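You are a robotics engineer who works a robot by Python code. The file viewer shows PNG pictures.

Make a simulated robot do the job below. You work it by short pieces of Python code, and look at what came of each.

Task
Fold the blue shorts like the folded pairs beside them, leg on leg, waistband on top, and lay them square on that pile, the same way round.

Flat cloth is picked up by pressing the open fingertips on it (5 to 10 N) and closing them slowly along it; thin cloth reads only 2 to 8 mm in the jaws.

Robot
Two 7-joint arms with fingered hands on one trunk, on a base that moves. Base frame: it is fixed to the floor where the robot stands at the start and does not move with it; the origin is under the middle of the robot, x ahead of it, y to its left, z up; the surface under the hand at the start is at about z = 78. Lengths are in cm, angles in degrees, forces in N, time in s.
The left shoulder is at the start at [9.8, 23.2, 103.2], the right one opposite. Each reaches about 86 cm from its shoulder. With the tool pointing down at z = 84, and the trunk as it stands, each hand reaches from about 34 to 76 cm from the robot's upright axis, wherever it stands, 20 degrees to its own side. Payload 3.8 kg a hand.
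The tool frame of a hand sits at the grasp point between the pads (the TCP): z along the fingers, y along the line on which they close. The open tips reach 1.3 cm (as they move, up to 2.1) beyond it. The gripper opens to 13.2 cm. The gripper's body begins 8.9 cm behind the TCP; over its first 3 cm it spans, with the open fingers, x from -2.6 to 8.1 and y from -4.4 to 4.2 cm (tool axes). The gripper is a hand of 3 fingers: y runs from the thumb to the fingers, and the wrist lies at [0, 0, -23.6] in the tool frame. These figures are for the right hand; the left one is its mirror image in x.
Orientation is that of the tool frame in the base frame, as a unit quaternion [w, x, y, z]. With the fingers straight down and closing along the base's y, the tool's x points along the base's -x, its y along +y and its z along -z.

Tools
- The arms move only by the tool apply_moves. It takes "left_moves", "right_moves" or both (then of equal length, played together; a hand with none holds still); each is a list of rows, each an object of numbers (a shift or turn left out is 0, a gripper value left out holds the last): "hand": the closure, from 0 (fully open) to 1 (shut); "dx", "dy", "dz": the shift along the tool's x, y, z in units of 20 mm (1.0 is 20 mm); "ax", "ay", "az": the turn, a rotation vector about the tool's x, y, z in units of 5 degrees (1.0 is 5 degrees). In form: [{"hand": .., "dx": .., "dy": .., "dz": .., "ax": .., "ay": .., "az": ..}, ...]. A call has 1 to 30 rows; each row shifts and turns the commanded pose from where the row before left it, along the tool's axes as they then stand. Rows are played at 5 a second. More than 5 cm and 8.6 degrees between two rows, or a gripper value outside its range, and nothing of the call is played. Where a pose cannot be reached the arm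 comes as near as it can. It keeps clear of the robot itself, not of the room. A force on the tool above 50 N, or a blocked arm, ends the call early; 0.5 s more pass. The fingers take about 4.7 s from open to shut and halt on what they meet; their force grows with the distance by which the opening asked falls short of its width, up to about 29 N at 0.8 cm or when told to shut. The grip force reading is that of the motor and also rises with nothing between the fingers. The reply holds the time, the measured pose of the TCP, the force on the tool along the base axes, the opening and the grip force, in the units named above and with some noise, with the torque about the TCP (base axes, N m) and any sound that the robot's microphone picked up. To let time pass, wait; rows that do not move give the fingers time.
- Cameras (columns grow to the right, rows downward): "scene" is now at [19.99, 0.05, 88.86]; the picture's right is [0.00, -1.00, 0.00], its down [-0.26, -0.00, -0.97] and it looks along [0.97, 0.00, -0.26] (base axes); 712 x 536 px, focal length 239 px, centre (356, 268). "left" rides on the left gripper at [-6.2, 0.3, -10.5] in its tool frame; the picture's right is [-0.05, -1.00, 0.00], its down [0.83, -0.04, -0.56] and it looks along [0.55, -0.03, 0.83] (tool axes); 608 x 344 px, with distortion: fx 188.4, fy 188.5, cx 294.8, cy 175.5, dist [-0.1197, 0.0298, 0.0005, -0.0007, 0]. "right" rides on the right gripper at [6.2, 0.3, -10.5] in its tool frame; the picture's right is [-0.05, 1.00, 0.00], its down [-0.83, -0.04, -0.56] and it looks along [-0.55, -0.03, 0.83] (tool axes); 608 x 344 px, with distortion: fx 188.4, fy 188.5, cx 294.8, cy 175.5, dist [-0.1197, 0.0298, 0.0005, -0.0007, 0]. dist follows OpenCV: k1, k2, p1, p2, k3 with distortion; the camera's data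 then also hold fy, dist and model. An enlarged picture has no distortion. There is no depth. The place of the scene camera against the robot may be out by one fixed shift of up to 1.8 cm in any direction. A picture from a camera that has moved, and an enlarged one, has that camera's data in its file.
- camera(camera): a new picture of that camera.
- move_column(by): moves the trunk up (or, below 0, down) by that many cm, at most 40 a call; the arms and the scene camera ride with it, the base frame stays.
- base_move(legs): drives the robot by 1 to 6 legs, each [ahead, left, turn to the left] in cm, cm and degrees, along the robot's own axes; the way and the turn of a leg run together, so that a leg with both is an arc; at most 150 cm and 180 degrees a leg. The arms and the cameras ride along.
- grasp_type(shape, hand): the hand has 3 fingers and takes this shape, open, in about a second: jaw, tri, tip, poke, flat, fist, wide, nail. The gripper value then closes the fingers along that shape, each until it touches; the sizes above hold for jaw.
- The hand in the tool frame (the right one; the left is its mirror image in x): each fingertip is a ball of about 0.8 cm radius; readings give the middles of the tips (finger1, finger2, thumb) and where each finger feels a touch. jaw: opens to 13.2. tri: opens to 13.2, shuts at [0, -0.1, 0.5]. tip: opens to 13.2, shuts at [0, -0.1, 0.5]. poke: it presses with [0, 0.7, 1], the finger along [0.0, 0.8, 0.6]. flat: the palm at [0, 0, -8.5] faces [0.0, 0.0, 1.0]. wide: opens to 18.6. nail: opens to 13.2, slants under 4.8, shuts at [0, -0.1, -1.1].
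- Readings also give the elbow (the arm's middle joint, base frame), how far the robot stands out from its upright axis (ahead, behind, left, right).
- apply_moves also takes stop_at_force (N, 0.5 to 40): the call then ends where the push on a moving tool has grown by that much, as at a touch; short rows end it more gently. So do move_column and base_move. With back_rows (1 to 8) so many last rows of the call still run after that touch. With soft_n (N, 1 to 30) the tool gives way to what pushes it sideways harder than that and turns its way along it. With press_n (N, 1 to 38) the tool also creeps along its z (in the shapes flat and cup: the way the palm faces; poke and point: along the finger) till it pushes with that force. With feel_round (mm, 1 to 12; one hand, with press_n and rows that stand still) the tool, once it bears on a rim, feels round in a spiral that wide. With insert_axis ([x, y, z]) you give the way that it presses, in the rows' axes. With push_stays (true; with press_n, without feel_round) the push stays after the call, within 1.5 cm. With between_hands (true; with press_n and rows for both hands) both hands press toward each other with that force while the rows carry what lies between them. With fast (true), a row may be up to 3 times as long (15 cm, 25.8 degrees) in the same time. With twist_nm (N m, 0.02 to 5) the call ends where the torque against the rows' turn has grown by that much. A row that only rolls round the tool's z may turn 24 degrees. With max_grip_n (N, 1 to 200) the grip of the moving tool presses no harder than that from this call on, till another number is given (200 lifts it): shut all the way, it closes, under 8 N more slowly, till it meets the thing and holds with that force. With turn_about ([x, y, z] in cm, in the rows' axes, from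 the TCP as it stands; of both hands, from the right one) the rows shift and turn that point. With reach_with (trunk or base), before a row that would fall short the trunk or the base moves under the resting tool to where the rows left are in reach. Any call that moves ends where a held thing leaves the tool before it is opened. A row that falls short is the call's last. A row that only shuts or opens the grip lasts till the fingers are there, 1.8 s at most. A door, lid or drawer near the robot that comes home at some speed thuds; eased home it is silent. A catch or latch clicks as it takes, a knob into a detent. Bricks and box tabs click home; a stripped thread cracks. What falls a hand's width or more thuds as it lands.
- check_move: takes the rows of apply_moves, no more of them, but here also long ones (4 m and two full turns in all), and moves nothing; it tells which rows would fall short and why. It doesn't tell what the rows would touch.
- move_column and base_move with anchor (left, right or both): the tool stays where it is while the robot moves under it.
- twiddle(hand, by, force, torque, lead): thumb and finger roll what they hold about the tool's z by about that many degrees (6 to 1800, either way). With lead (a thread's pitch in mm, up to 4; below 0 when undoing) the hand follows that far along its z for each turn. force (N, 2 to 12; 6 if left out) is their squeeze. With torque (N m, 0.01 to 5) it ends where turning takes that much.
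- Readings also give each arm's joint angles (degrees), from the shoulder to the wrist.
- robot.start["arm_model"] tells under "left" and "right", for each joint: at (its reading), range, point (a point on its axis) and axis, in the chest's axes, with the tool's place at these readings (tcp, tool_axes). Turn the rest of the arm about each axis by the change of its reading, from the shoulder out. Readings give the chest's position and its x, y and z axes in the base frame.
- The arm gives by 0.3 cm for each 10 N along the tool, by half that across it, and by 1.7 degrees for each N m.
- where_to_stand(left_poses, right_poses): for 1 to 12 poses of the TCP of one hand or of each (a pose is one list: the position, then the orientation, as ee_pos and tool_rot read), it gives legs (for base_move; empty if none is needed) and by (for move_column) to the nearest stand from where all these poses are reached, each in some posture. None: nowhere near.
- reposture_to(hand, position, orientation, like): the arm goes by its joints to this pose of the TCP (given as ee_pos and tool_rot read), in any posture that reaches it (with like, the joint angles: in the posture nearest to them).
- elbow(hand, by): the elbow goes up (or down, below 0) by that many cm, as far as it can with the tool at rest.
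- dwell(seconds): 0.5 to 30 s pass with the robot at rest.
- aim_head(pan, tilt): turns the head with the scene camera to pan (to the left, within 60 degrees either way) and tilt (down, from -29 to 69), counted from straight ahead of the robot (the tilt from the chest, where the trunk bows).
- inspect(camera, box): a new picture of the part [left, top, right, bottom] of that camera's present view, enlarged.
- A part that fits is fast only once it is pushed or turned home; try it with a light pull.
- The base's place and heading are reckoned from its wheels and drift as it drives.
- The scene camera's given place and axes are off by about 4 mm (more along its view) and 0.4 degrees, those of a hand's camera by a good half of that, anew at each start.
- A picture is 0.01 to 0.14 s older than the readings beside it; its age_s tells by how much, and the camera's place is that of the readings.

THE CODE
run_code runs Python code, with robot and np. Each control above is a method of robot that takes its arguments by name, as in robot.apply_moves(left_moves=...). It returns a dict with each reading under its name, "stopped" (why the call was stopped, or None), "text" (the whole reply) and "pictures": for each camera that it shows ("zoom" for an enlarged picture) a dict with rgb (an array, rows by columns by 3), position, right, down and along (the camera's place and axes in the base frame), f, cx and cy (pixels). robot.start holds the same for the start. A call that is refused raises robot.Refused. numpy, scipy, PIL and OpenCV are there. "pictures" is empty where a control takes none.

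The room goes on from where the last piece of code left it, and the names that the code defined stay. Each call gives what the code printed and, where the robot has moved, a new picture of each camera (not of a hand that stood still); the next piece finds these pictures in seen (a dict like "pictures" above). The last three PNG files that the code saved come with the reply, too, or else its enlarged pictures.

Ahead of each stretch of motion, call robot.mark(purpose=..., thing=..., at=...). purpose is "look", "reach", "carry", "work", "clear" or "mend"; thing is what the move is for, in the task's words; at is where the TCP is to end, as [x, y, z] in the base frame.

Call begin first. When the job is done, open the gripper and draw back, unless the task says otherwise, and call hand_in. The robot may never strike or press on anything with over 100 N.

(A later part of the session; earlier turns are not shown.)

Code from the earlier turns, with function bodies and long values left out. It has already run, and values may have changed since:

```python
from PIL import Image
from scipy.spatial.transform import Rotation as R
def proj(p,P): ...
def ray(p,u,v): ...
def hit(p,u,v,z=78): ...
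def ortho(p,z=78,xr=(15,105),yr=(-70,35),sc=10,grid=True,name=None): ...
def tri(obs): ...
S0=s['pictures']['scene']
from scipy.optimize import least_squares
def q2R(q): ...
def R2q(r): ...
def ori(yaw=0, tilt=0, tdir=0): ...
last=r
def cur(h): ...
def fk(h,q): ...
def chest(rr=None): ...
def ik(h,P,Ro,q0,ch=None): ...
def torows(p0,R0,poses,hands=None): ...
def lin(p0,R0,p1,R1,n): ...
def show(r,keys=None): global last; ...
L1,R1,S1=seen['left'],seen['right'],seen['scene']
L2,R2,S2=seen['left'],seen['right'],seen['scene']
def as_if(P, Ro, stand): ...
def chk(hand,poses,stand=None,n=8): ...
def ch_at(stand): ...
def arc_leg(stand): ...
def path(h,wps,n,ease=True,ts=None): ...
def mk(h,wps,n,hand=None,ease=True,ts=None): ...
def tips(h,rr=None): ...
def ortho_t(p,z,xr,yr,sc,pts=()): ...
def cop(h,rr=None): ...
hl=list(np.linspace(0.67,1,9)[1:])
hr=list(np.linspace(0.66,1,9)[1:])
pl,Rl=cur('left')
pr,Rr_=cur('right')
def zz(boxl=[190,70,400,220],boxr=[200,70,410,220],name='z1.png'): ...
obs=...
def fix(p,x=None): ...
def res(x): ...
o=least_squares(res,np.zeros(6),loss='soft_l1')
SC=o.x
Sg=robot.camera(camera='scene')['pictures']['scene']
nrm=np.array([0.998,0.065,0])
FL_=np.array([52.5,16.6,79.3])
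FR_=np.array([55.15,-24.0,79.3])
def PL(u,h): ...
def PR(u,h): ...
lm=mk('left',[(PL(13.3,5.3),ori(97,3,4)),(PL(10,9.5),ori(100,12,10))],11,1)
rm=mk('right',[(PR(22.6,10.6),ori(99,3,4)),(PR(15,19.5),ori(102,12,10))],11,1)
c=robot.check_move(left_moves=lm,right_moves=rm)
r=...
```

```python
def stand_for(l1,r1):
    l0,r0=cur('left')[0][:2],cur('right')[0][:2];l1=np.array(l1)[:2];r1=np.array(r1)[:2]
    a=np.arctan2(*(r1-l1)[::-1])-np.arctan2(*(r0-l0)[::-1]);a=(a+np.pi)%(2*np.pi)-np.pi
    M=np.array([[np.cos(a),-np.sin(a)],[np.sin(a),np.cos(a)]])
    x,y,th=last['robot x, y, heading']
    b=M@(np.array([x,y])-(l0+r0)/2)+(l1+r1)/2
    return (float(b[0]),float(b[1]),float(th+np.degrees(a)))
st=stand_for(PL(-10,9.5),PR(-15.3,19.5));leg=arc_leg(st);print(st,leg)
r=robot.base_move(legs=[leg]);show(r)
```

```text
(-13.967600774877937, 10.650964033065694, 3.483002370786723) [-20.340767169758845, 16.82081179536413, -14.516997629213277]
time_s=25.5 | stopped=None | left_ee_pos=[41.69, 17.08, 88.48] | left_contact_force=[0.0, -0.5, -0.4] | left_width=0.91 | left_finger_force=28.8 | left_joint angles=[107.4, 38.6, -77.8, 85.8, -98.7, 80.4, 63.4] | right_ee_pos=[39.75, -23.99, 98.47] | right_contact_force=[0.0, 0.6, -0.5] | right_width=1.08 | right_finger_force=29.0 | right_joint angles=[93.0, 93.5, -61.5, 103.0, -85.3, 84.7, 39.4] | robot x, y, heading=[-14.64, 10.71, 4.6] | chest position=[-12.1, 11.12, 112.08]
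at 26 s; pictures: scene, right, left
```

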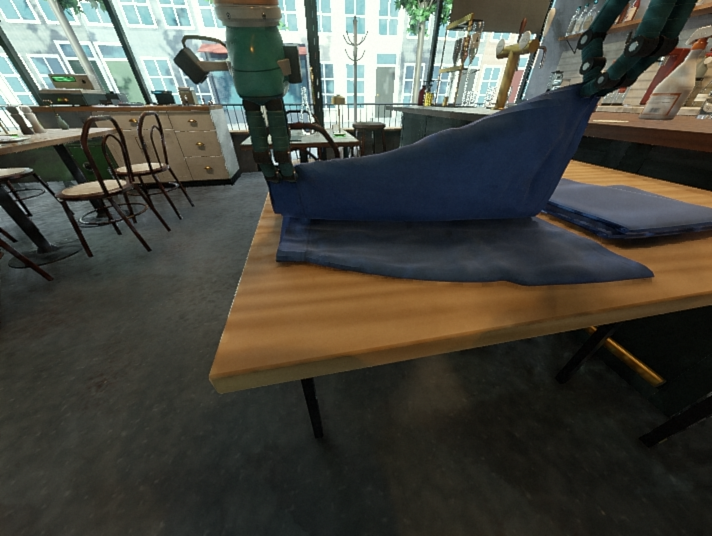

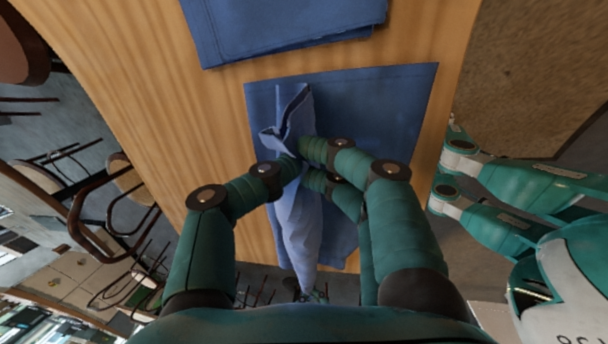

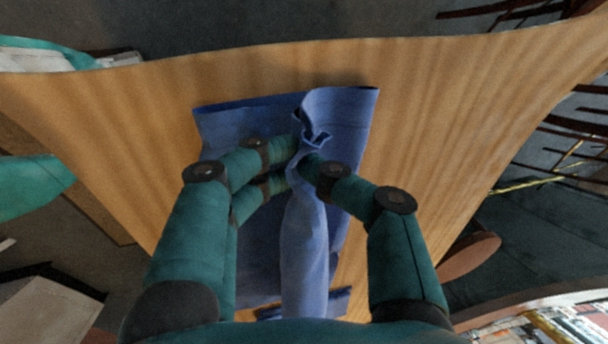

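```python
Lm,Rm,Sm=seen['left'],seen['right'],seen['scene']
a=ortho(Lm,z=78.9,xr=(18,65),yr=(-36,28),sc=14);b=ortho(Rm,z=78.9,xr=(18,65),yr=(-36,28),sc=14)
Image.fromarray(np.vstack([a,b])).save('z0.png')
z1,z2=zz([170,60,410,220],[220,45,460,205],'z1.png')
Image.open('z1.png').resize((1824,519),Image.LANCZOS).save('z1.png')
z=robot.inspect(camera='scene',box=[250,70,670,300])['pictures']['zoom']
Image.fromarray(z['rgb']).resize((1424,int(z['rgb'].shape[0]*2)),Image.LANCZOS).save('z2.png')
```

```text
at 26 s; pictures: z0.png, z1.png, z2.png
```

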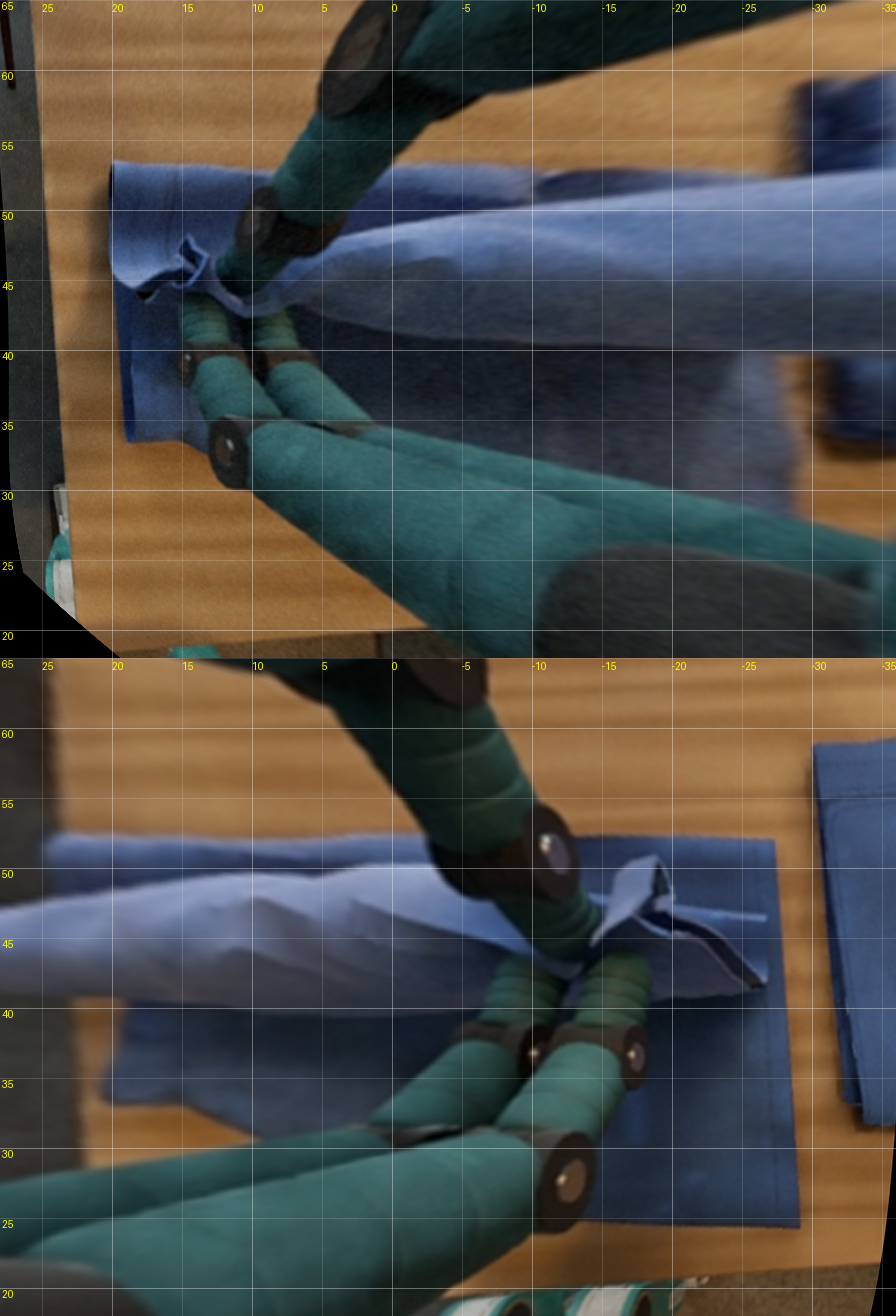

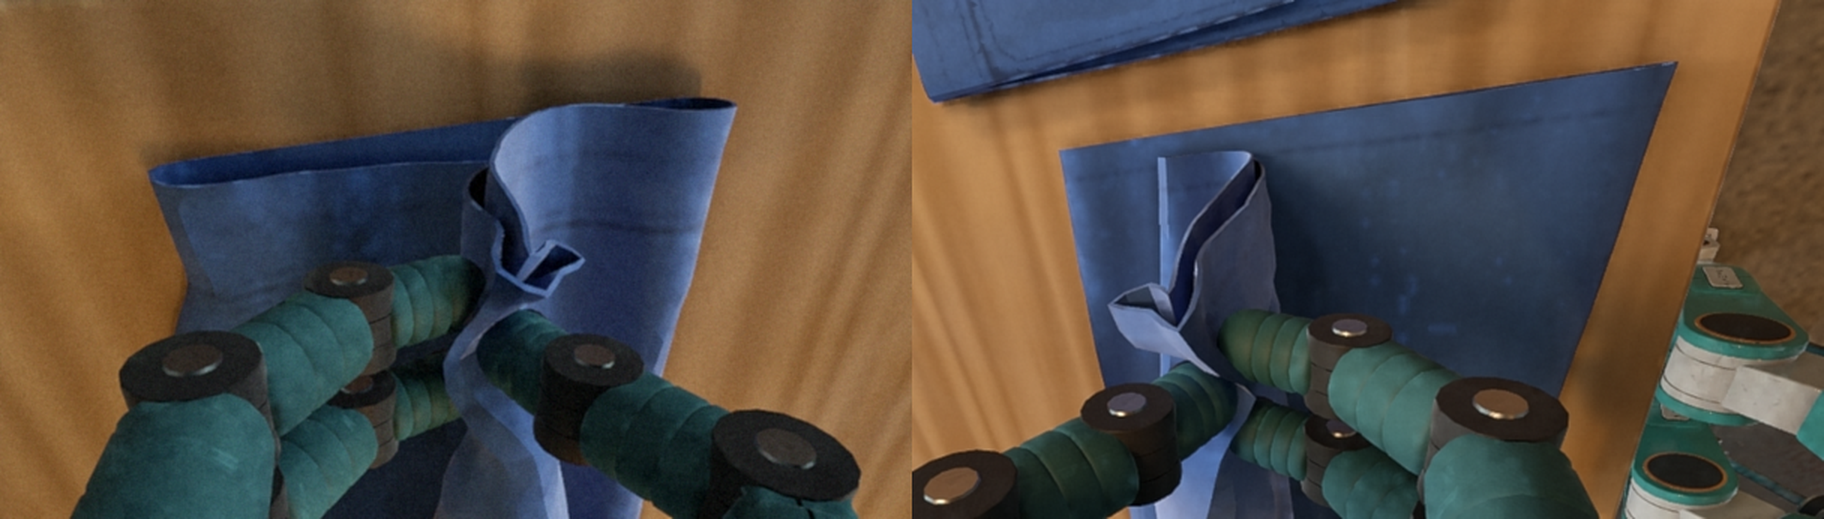

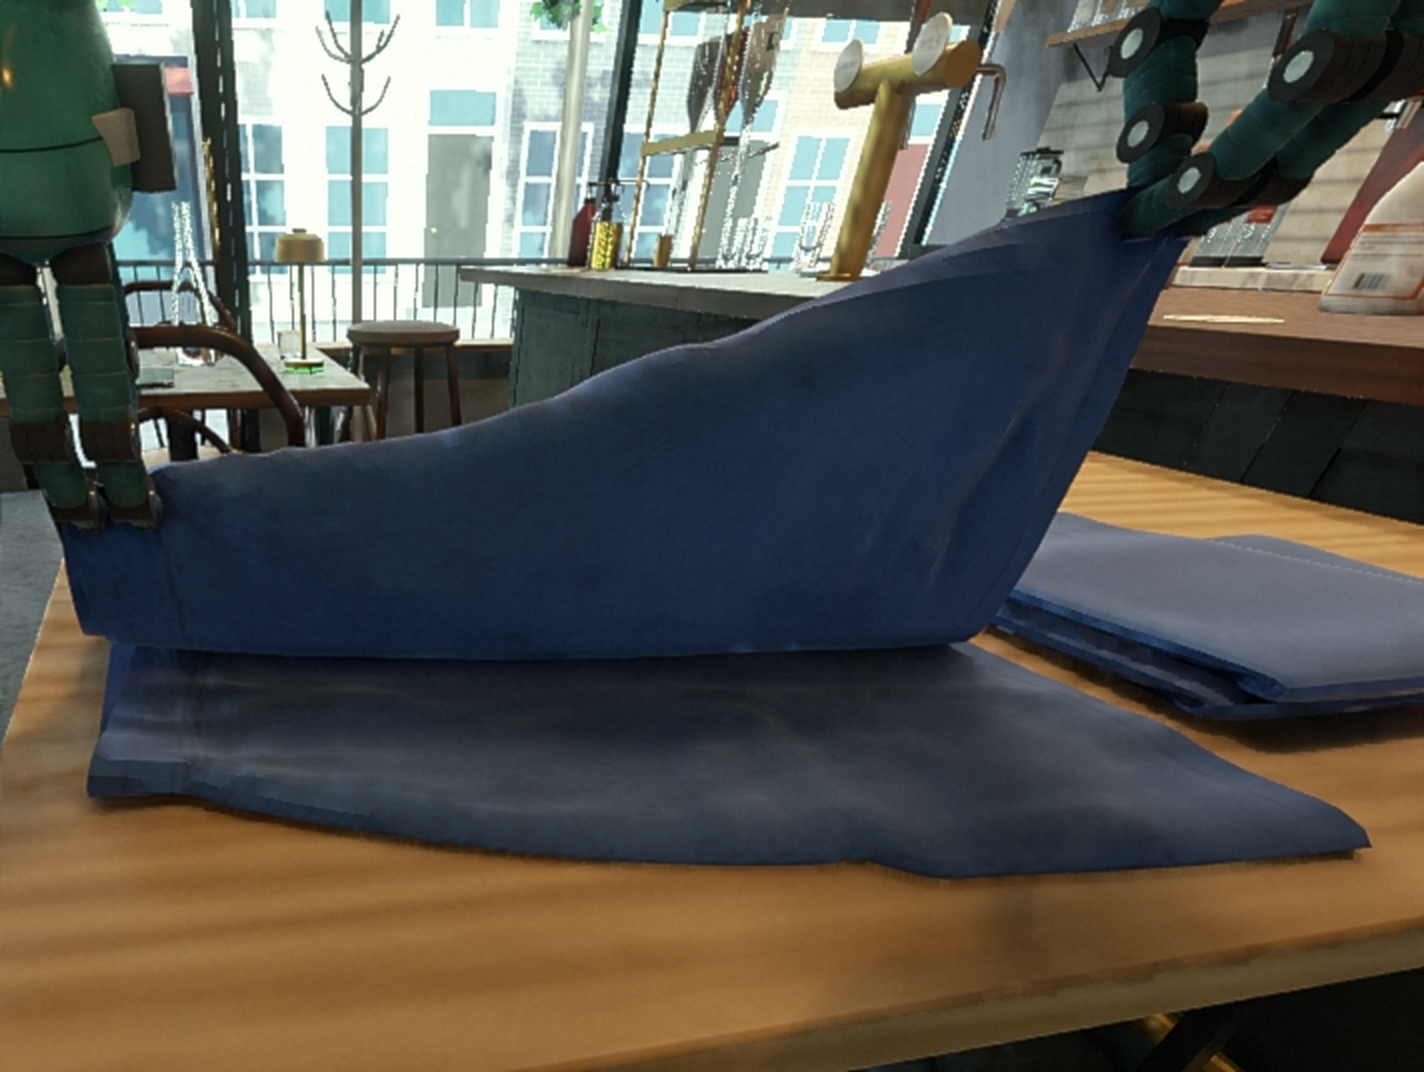

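```python
FL_=np.array([53.1,17.2,79.3]);FR_=np.array([55.4,-23.6,79.3])
robot.mark(purpose='mend',thing='blue shorts: true the crease on the centre seam',at=list(PR(-5.5,23.5)))
lm=mk('left',[(PL(-6.0,12.6),ori(94,15,4))],7,1)
rm=mk('right',[(PR(-11.0,22.5),ori(91,15,4)),(PR(-5.5,23.7),ori(93,15,4))],7,1)
c=robot.check_move(left_moves=lm,right_moves=rm);print(c['text'])
if 'short' not in c['text']:
    r=robot.apply_moves(left_moves=lm,right_moves=rm);show(r)
def pics():
    return {k:robot.camera(camera=k)['pictures'][k] for k in ('left','right','scene')}
P=pics()
a=ortho(P['left'],z=78.9,xr=(18,65),yr=(-36,28),sc=14);b=ortho(P['right'],z=78.9,xr=(18,65),yr=(-36,28),sc=14)
Image.fromarray(np.vstack([a,b])).save('z0.png')
```

```text
every row is in reach
left fingertips at the last pose, as now bent (base frame): [[46.3, 17.9, 91.4], [46.5, 15.5, 91.4], [47.8, 16.8, 92.0]]
right fingertips at the last pose, as now bent (base frame): [[49.3, -25.2, 102.5], [49.2, -22.8, 102.5], [50.4, -24.0, 103.2]]
time_s=28.1 | stopped=None | left_ee_pos=[47.1, 16.76, 91.93] | left_contact_force=[-0.3, -0.1, -0.1] | left_width=0.91 | left_finger_force=29.1 | left_joint angles=[111.2, 33.7, -76.9, 72.0, -99.0, 81.6, 62.5] | right_ee_pos=[49.86, -23.97, 102.92] | right_contact_force=[-0.3, 0.5, -0.5] | right_width=1.08 | right_finger_force=28.9 | right_joint angles=[100.7, 78.5, -60.1, 75.9, -90.2, 89.9, 23.4] | robot x, y, heading=[-14.66, 10.73, 4.6] | chest position=[-12.11, 11.1, 112.08]
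at 28 s; pictures: scene, right, left, z0.png
```

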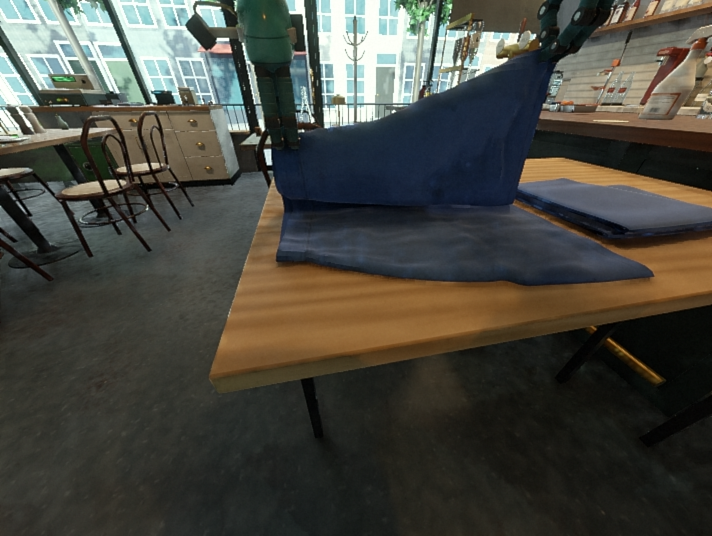

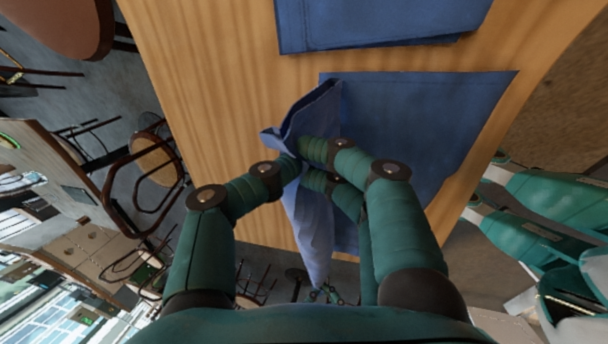

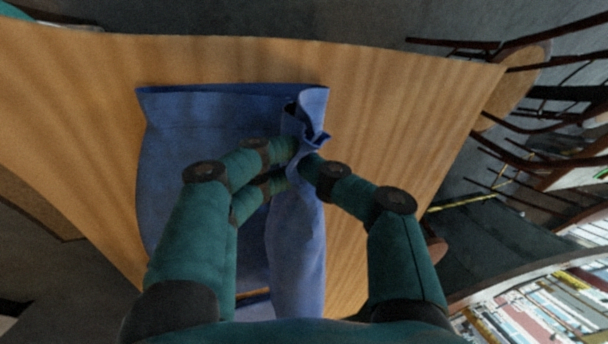

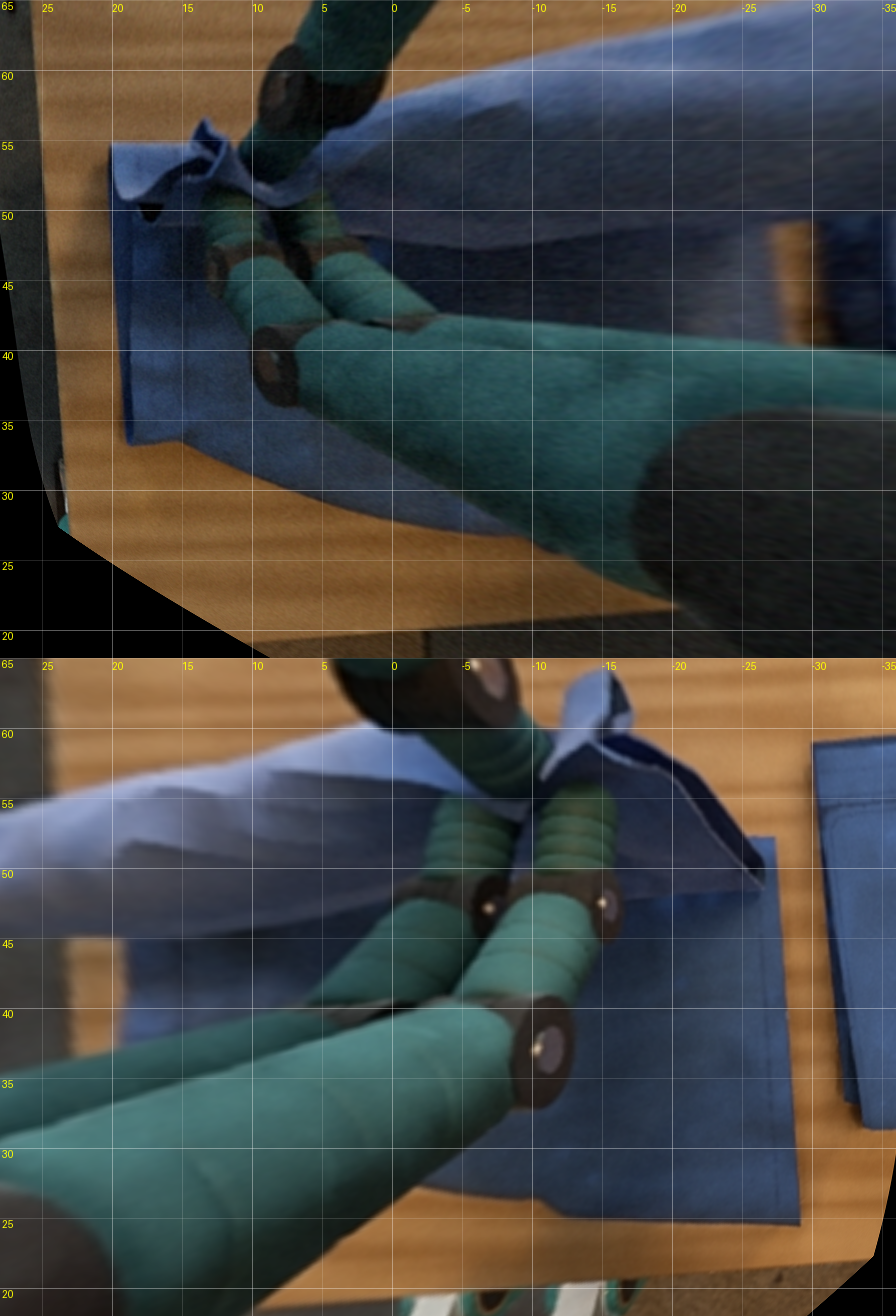

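```python
z1,z2=zz([250,70,370,160],[270,55,390,135],'z1.png')
Image.open('z1.png').resize((1824,519),Image.LANCZOS).save('z1.png')
z=robot.inspect(camera='scene',box=[450,140,570,230])['pictures']['zoom']
Image.fromarray(z['rgb']).save('z2.png')
```

```text
at 30 s; pictures: z1.png, z2.png
```

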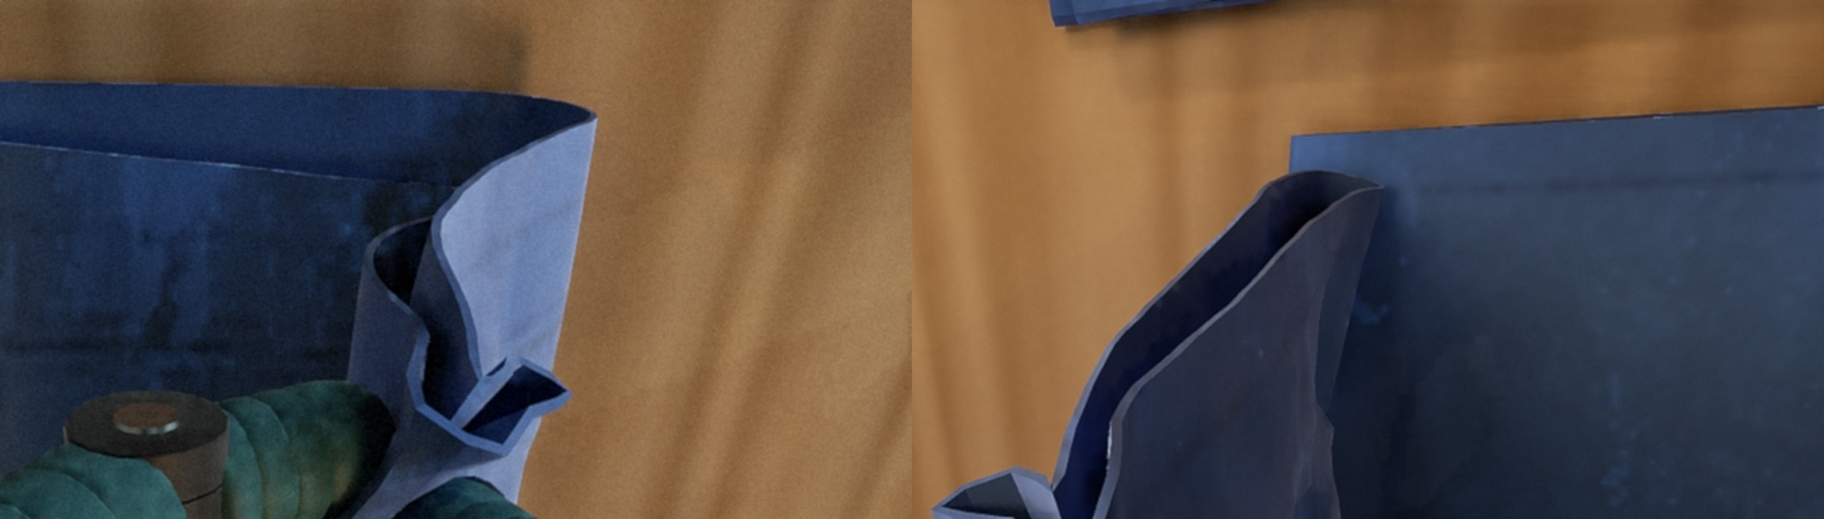

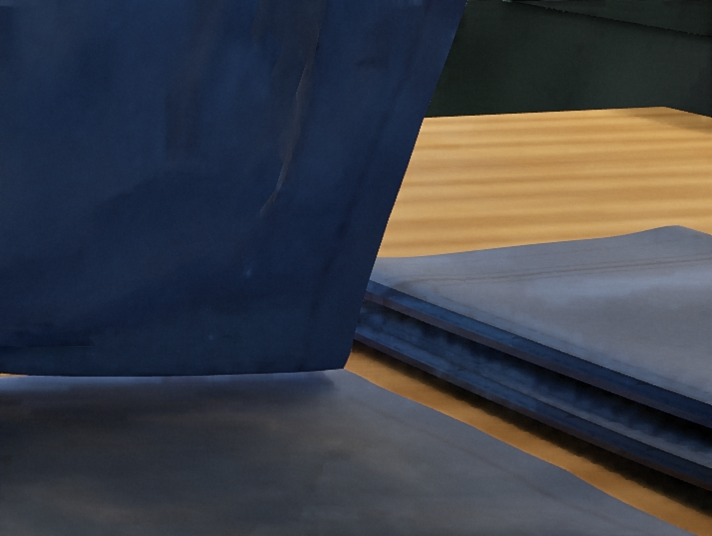

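```python
lm=mk('left',[(PL(-4.0,13.9),ori(94,14,4))],4,1)
rm=mk('right',[(PR(-1.3,24.7),ori(94,14,4))],4,1)
r=robot.apply_moves(left_moves=lm,right_moves=rm);show(r)
robot.mark(purpose='work',thing='blue shorts: lay leg on leg',at=list(PR(-27,3)))
ts=[0,0.3,0.65,1]
lm=mk('left',[(PL(-5.8,12.6),ori(94,16,4)),(PL(-7.6,10.6),ori(94,19,4)),(PL(-9.3,8.9),ori(94,22,4))],7,1,ts=ts)
rm=mk('right',[(PR(-4.8,23.4),ori(93,16,4)),(PR(-8.3,19.8),ori(93,19,4)),(PR(-11.6,16.2),ori(92,22,4))],7,1,ts=ts)
r=robot.apply_moves(left_moves=lm,right_moves=rm);show(r)
P=pics()
a=ortho(P['left'],z=79.2,xr=(18,65),yr=(-36,28),sc=14);b=ortho(P['right'],z=79.2,xr=(18,65),yr=(-36,28),sc=14)
Image.fromarray(np.vstack([a,b])).save('z0.png')
```

```text
time_s=31.3 | stopped=None | left_ee_pos=[49.1, 16.93, 93.22] | left_contact_force=[-0.1, -0.5, -0.4] | left_width=0.91 | left_finger_force=29.3 | left_joint angles=[112.7, 30.8, -76.1, 63.0, -97.0, 82.8, 56.4] | right_ee_pos=[54.14, -23.71, 104.01] | right_contact_force=[-0.1, 0.4, -0.7] | right_width=1.08 | right_finger_force=29.4 | right_joint angles=[106.2, 68.5, -61.8, 57.4, -93.3, 92.8, 13.9] | robot x, y, heading=[-14.67, 10.73, 4.6] | chest position=[-12.12, 11.1, 112.08]
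time_s=33.1 | stopped=None | left_ee_pos=[43.8, 16.63, 88.19] | left_contact_force=[0.0, -0.1, -0.5] | left_width=0.88 | left_finger_force=29.1 | left_joint angles=[107.7, 37.7, -80.5, 89.1, -109.8, 77.8, 77.6] | right_ee_pos=[43.8, -24.32, 95.55] | right_contact_force=[-0.1, 0.5, -0.4] | right_width=1.08 | right_finger_force=28.7 | right_joint angles=[84.7, 93.6, -59.0, 103.5, -93.0, 70.4, 36.7] | robot x, y, heading=[-14.66, 10.72, 4.6] | chest position=[-12.12, 11.1, 112.08]
at 33 s; pictures: scene, right, left, z0.png
```

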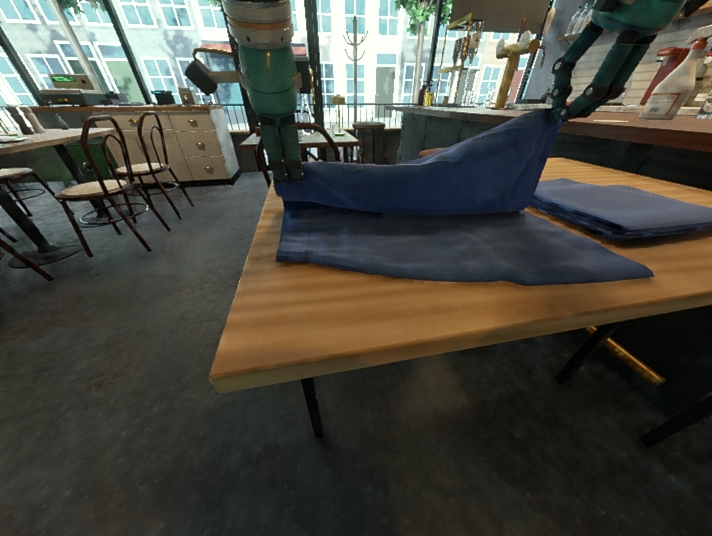

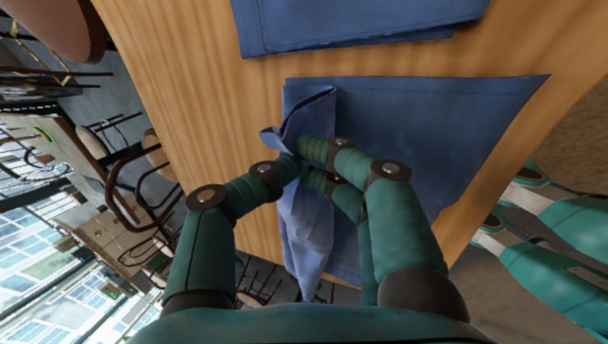

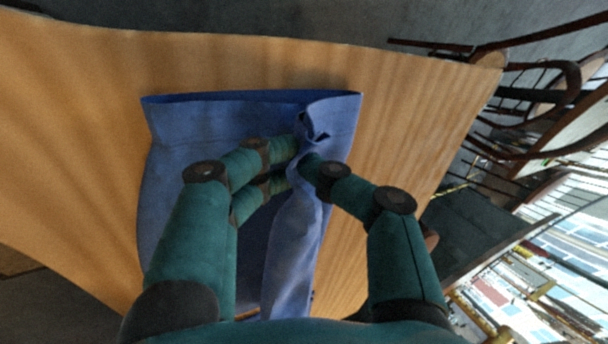

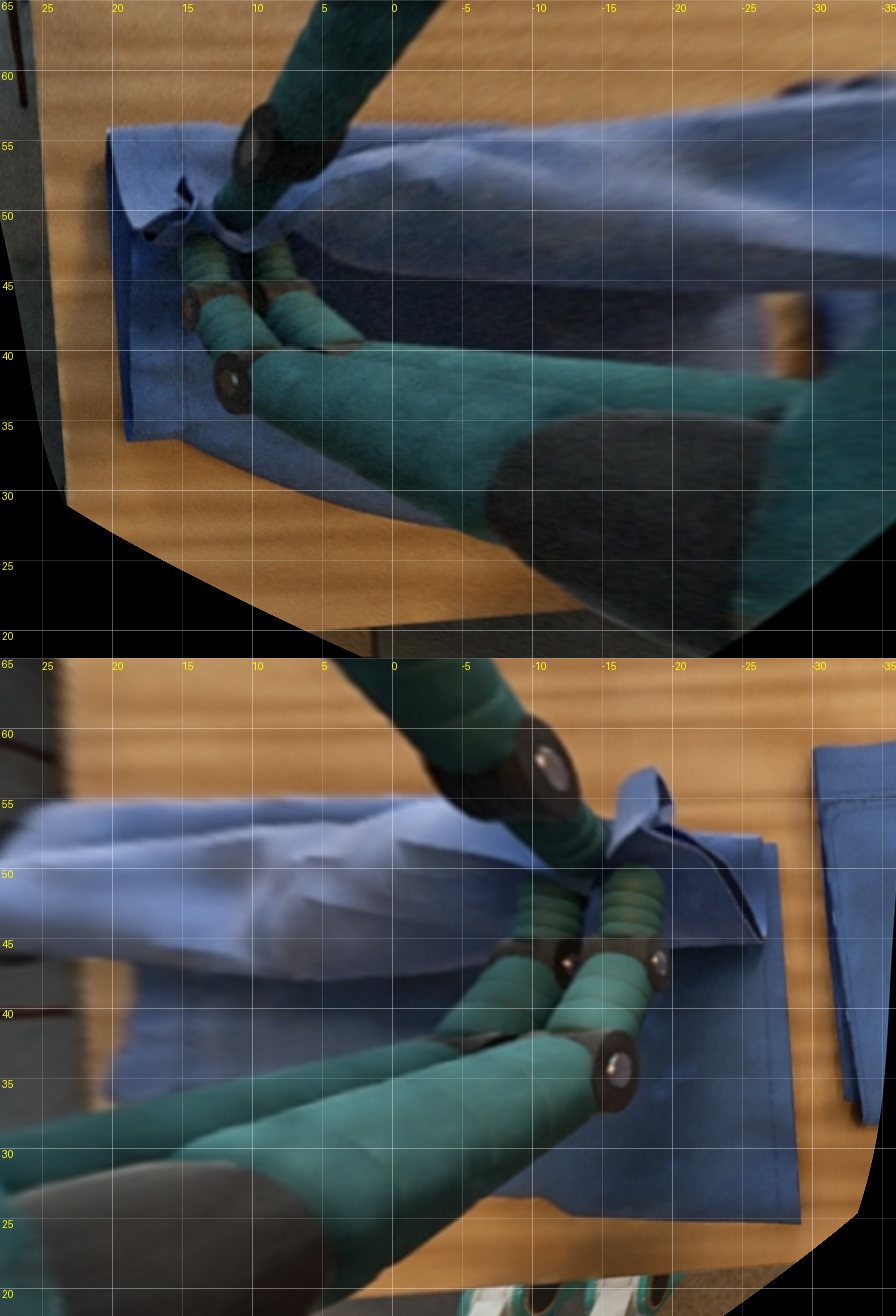

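```python
ts=[0,0.5,1]
for tR in (42,38,34,30):
    lm=mk('left',[(PL(-13.8,5.8),ori(94,34,4)),(PL(-17.4,3.0),ori(94,46,4))],10,1,ts=ts)
    rm=mk('right',[(PR(-19.6,9.0)+[0,-0.3,0],ori(91,(22+tR)/2+2,4)),(PR(-27.2,3.0)+[0,-0.5,0],ori(91,tR,4))],10,1,ts=ts)
    c=robot.check_move(left_moves=lm,right_moves=rm);print(tR,c['text'])
    if 'short' not in c['text']: break
if 'short' not in c['text']:
    r=robot.apply_moves(left_moves=lm,right_moves=rm);show(r)
P=pics()
a=ortho(P['left'],z=79.4,xr=(18,65),yr=(-36,28),sc=14);b=ortho(P['right'],z=79.4,xr=(18,65),yr=(-36,28),sc=14)
Image.fromarray(np.vstack([a,b])).save('z0.png')
z=robot.inspect(camera='scene',box=[250,130,690,320])['pictures']['zoom']
Image.fromarray(z['rgb']).resize((1424,int(z['rgb'].shape[0]*2)),Image.LANCZOS).save('z2.png')
```

```text
42 every row is in reach
left fingertips at the last pose, as now bent (base frame): [[35.4, 17.2, 81.5], [35.5, 14.8, 81.5], [36.4, 16.1, 82.7]]
right fingertips at the last pose, as now bent (base frame): [[27.9, -27.1, 81.5], [27.9, -24.7, 81.6], [28.6, -25.9, 82.7]]
time_s=37.7 | stopped=None | left_ee_pos=[35.74, 16.07, 82.26] | left_contact_force=[-0.3, -0.4, -0.4] | left_width=0.84 | left_finger_force=28.8 | left_joint angles=[100.5, 35.8, -94.2, 117.4, -150.1, 88.7, 113.5] | right_ee_pos=[28.24, -25.83, 82.3] | right_contact_force=[0.4, 0.5, 0.0] | right_width=1.08 | right_finger_force=29.3 | right_joint angles=[-10.7, 60.1, 17.9, 137.9, -141.0, 61.3, 38.4] | robot x, y, heading=[-14.66, 10.73, 4.6] | chest position=[-12.07, 11.14, 112.01]
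at 38 s; pictures: scene, right, left, z0.png, z2.png
```

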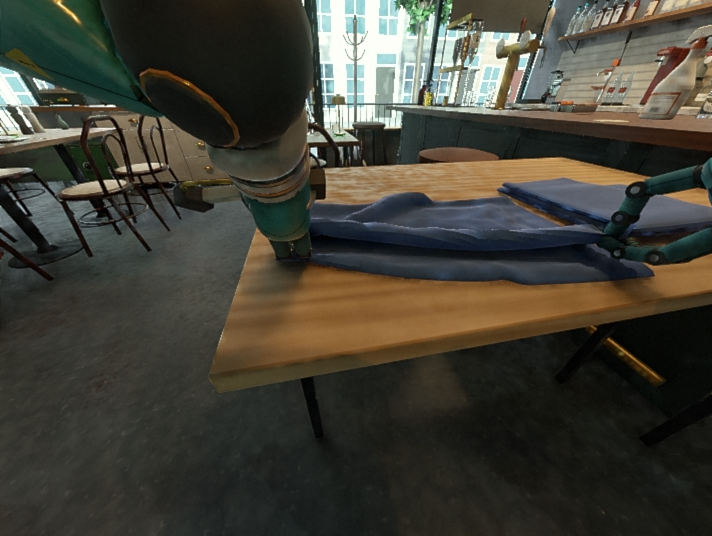

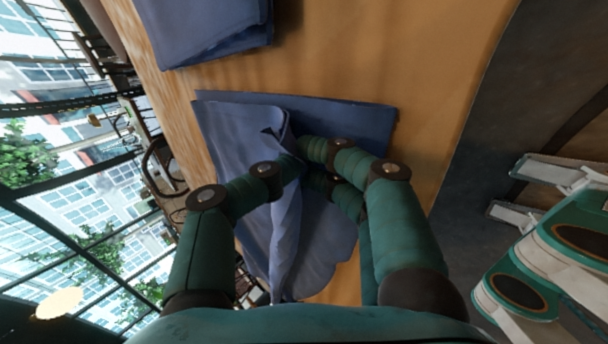

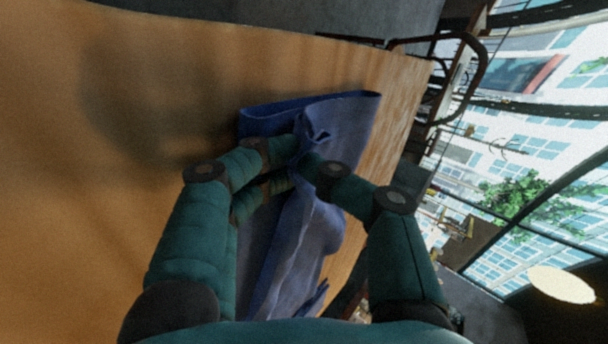

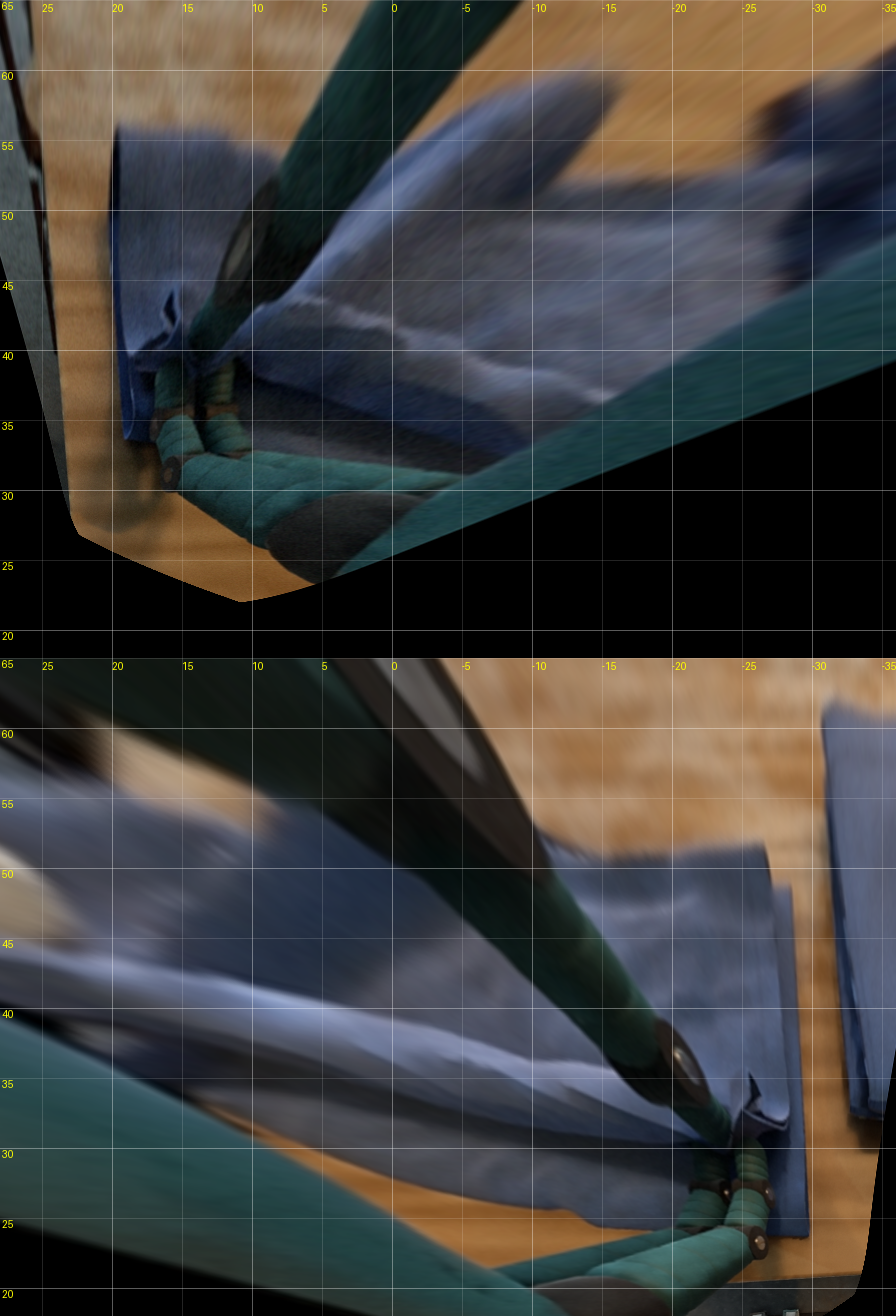

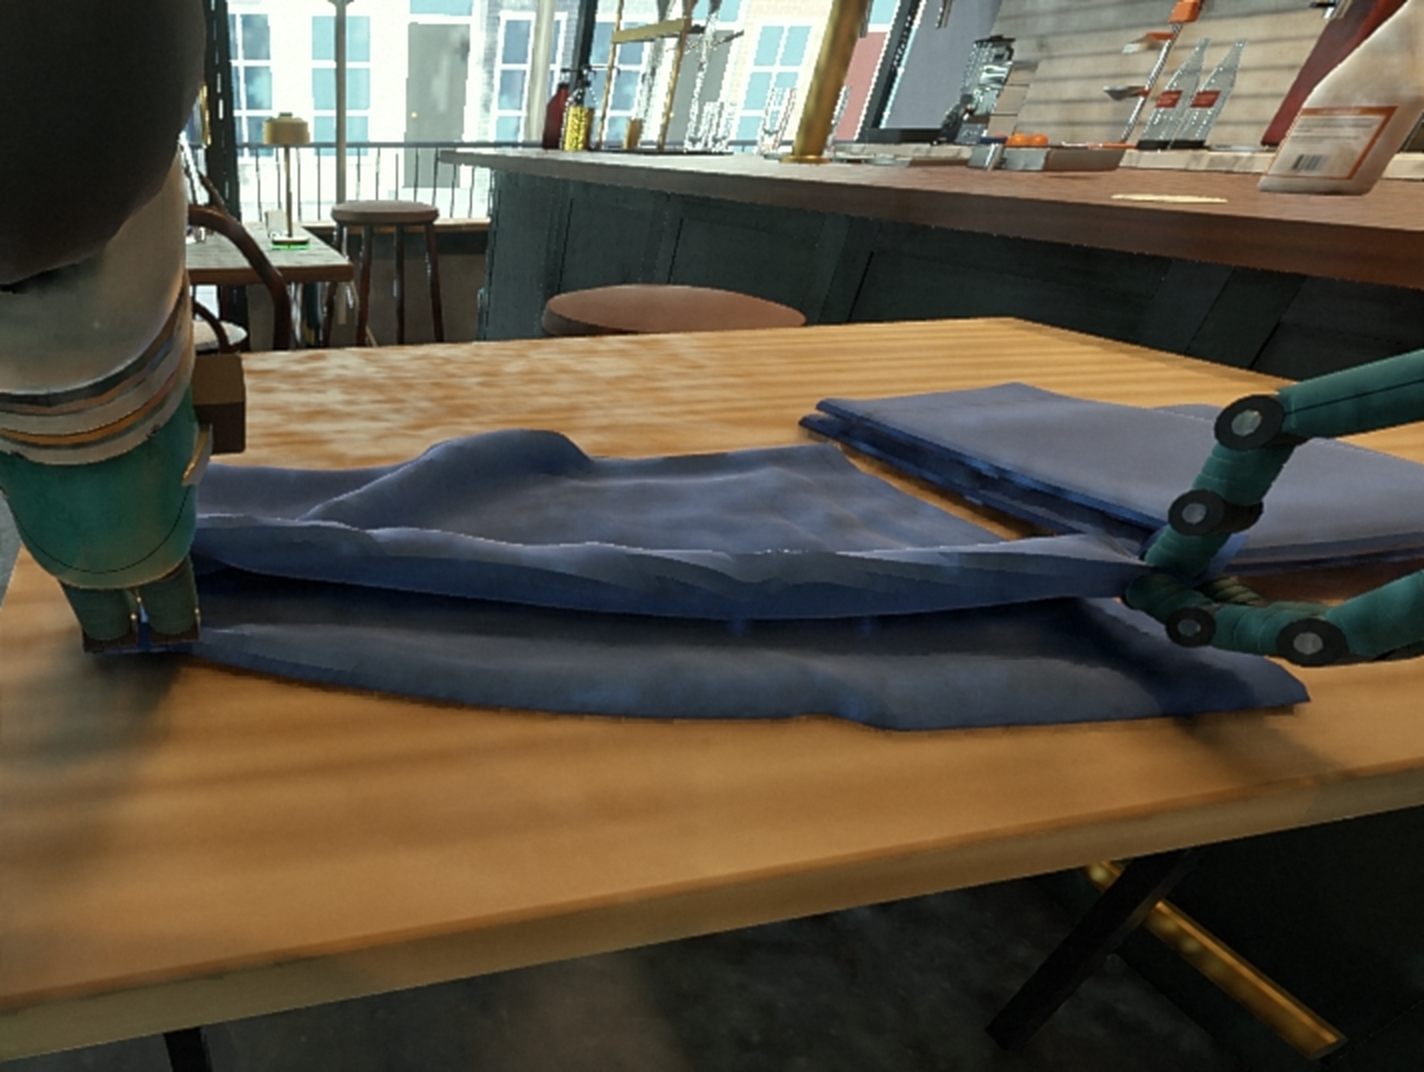

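```python
z1,z2=zz([215,70,405,290],[170,75,420,310],'z1.png')
Image.open('z1.png').resize((1824,519),Image.LANCZOS).save('z1.png')
z1,z2=zz([230,75,400,175],[180,75,410,205],'z0.png')
Image.open('z0.png').resize((1824,519),Image.LANCZOS).save('z0.png')
z=robot.inspect(camera='scene',box=[300,175,470,255])['pictures']['zoom']
Image.fromarray(z['rgb']).resize((1424,int(z['rgb'].shape[0]*2)),Image.LANCZOS).save('z2.png')
print(last['right_elbow'],last['left_elbow'])
print('hump',tri([(P['scene'],410,192),(P['left'],341,222)]))
```

```text
[-13.4, -41.89, 97.6] [21.67, 42.99, 108.49]
hump (array([ 62.37, -10.64,  77.17]), [0.47, 0.47])
at 38 s; pictures: z1.png, z0.png, z2.png
```

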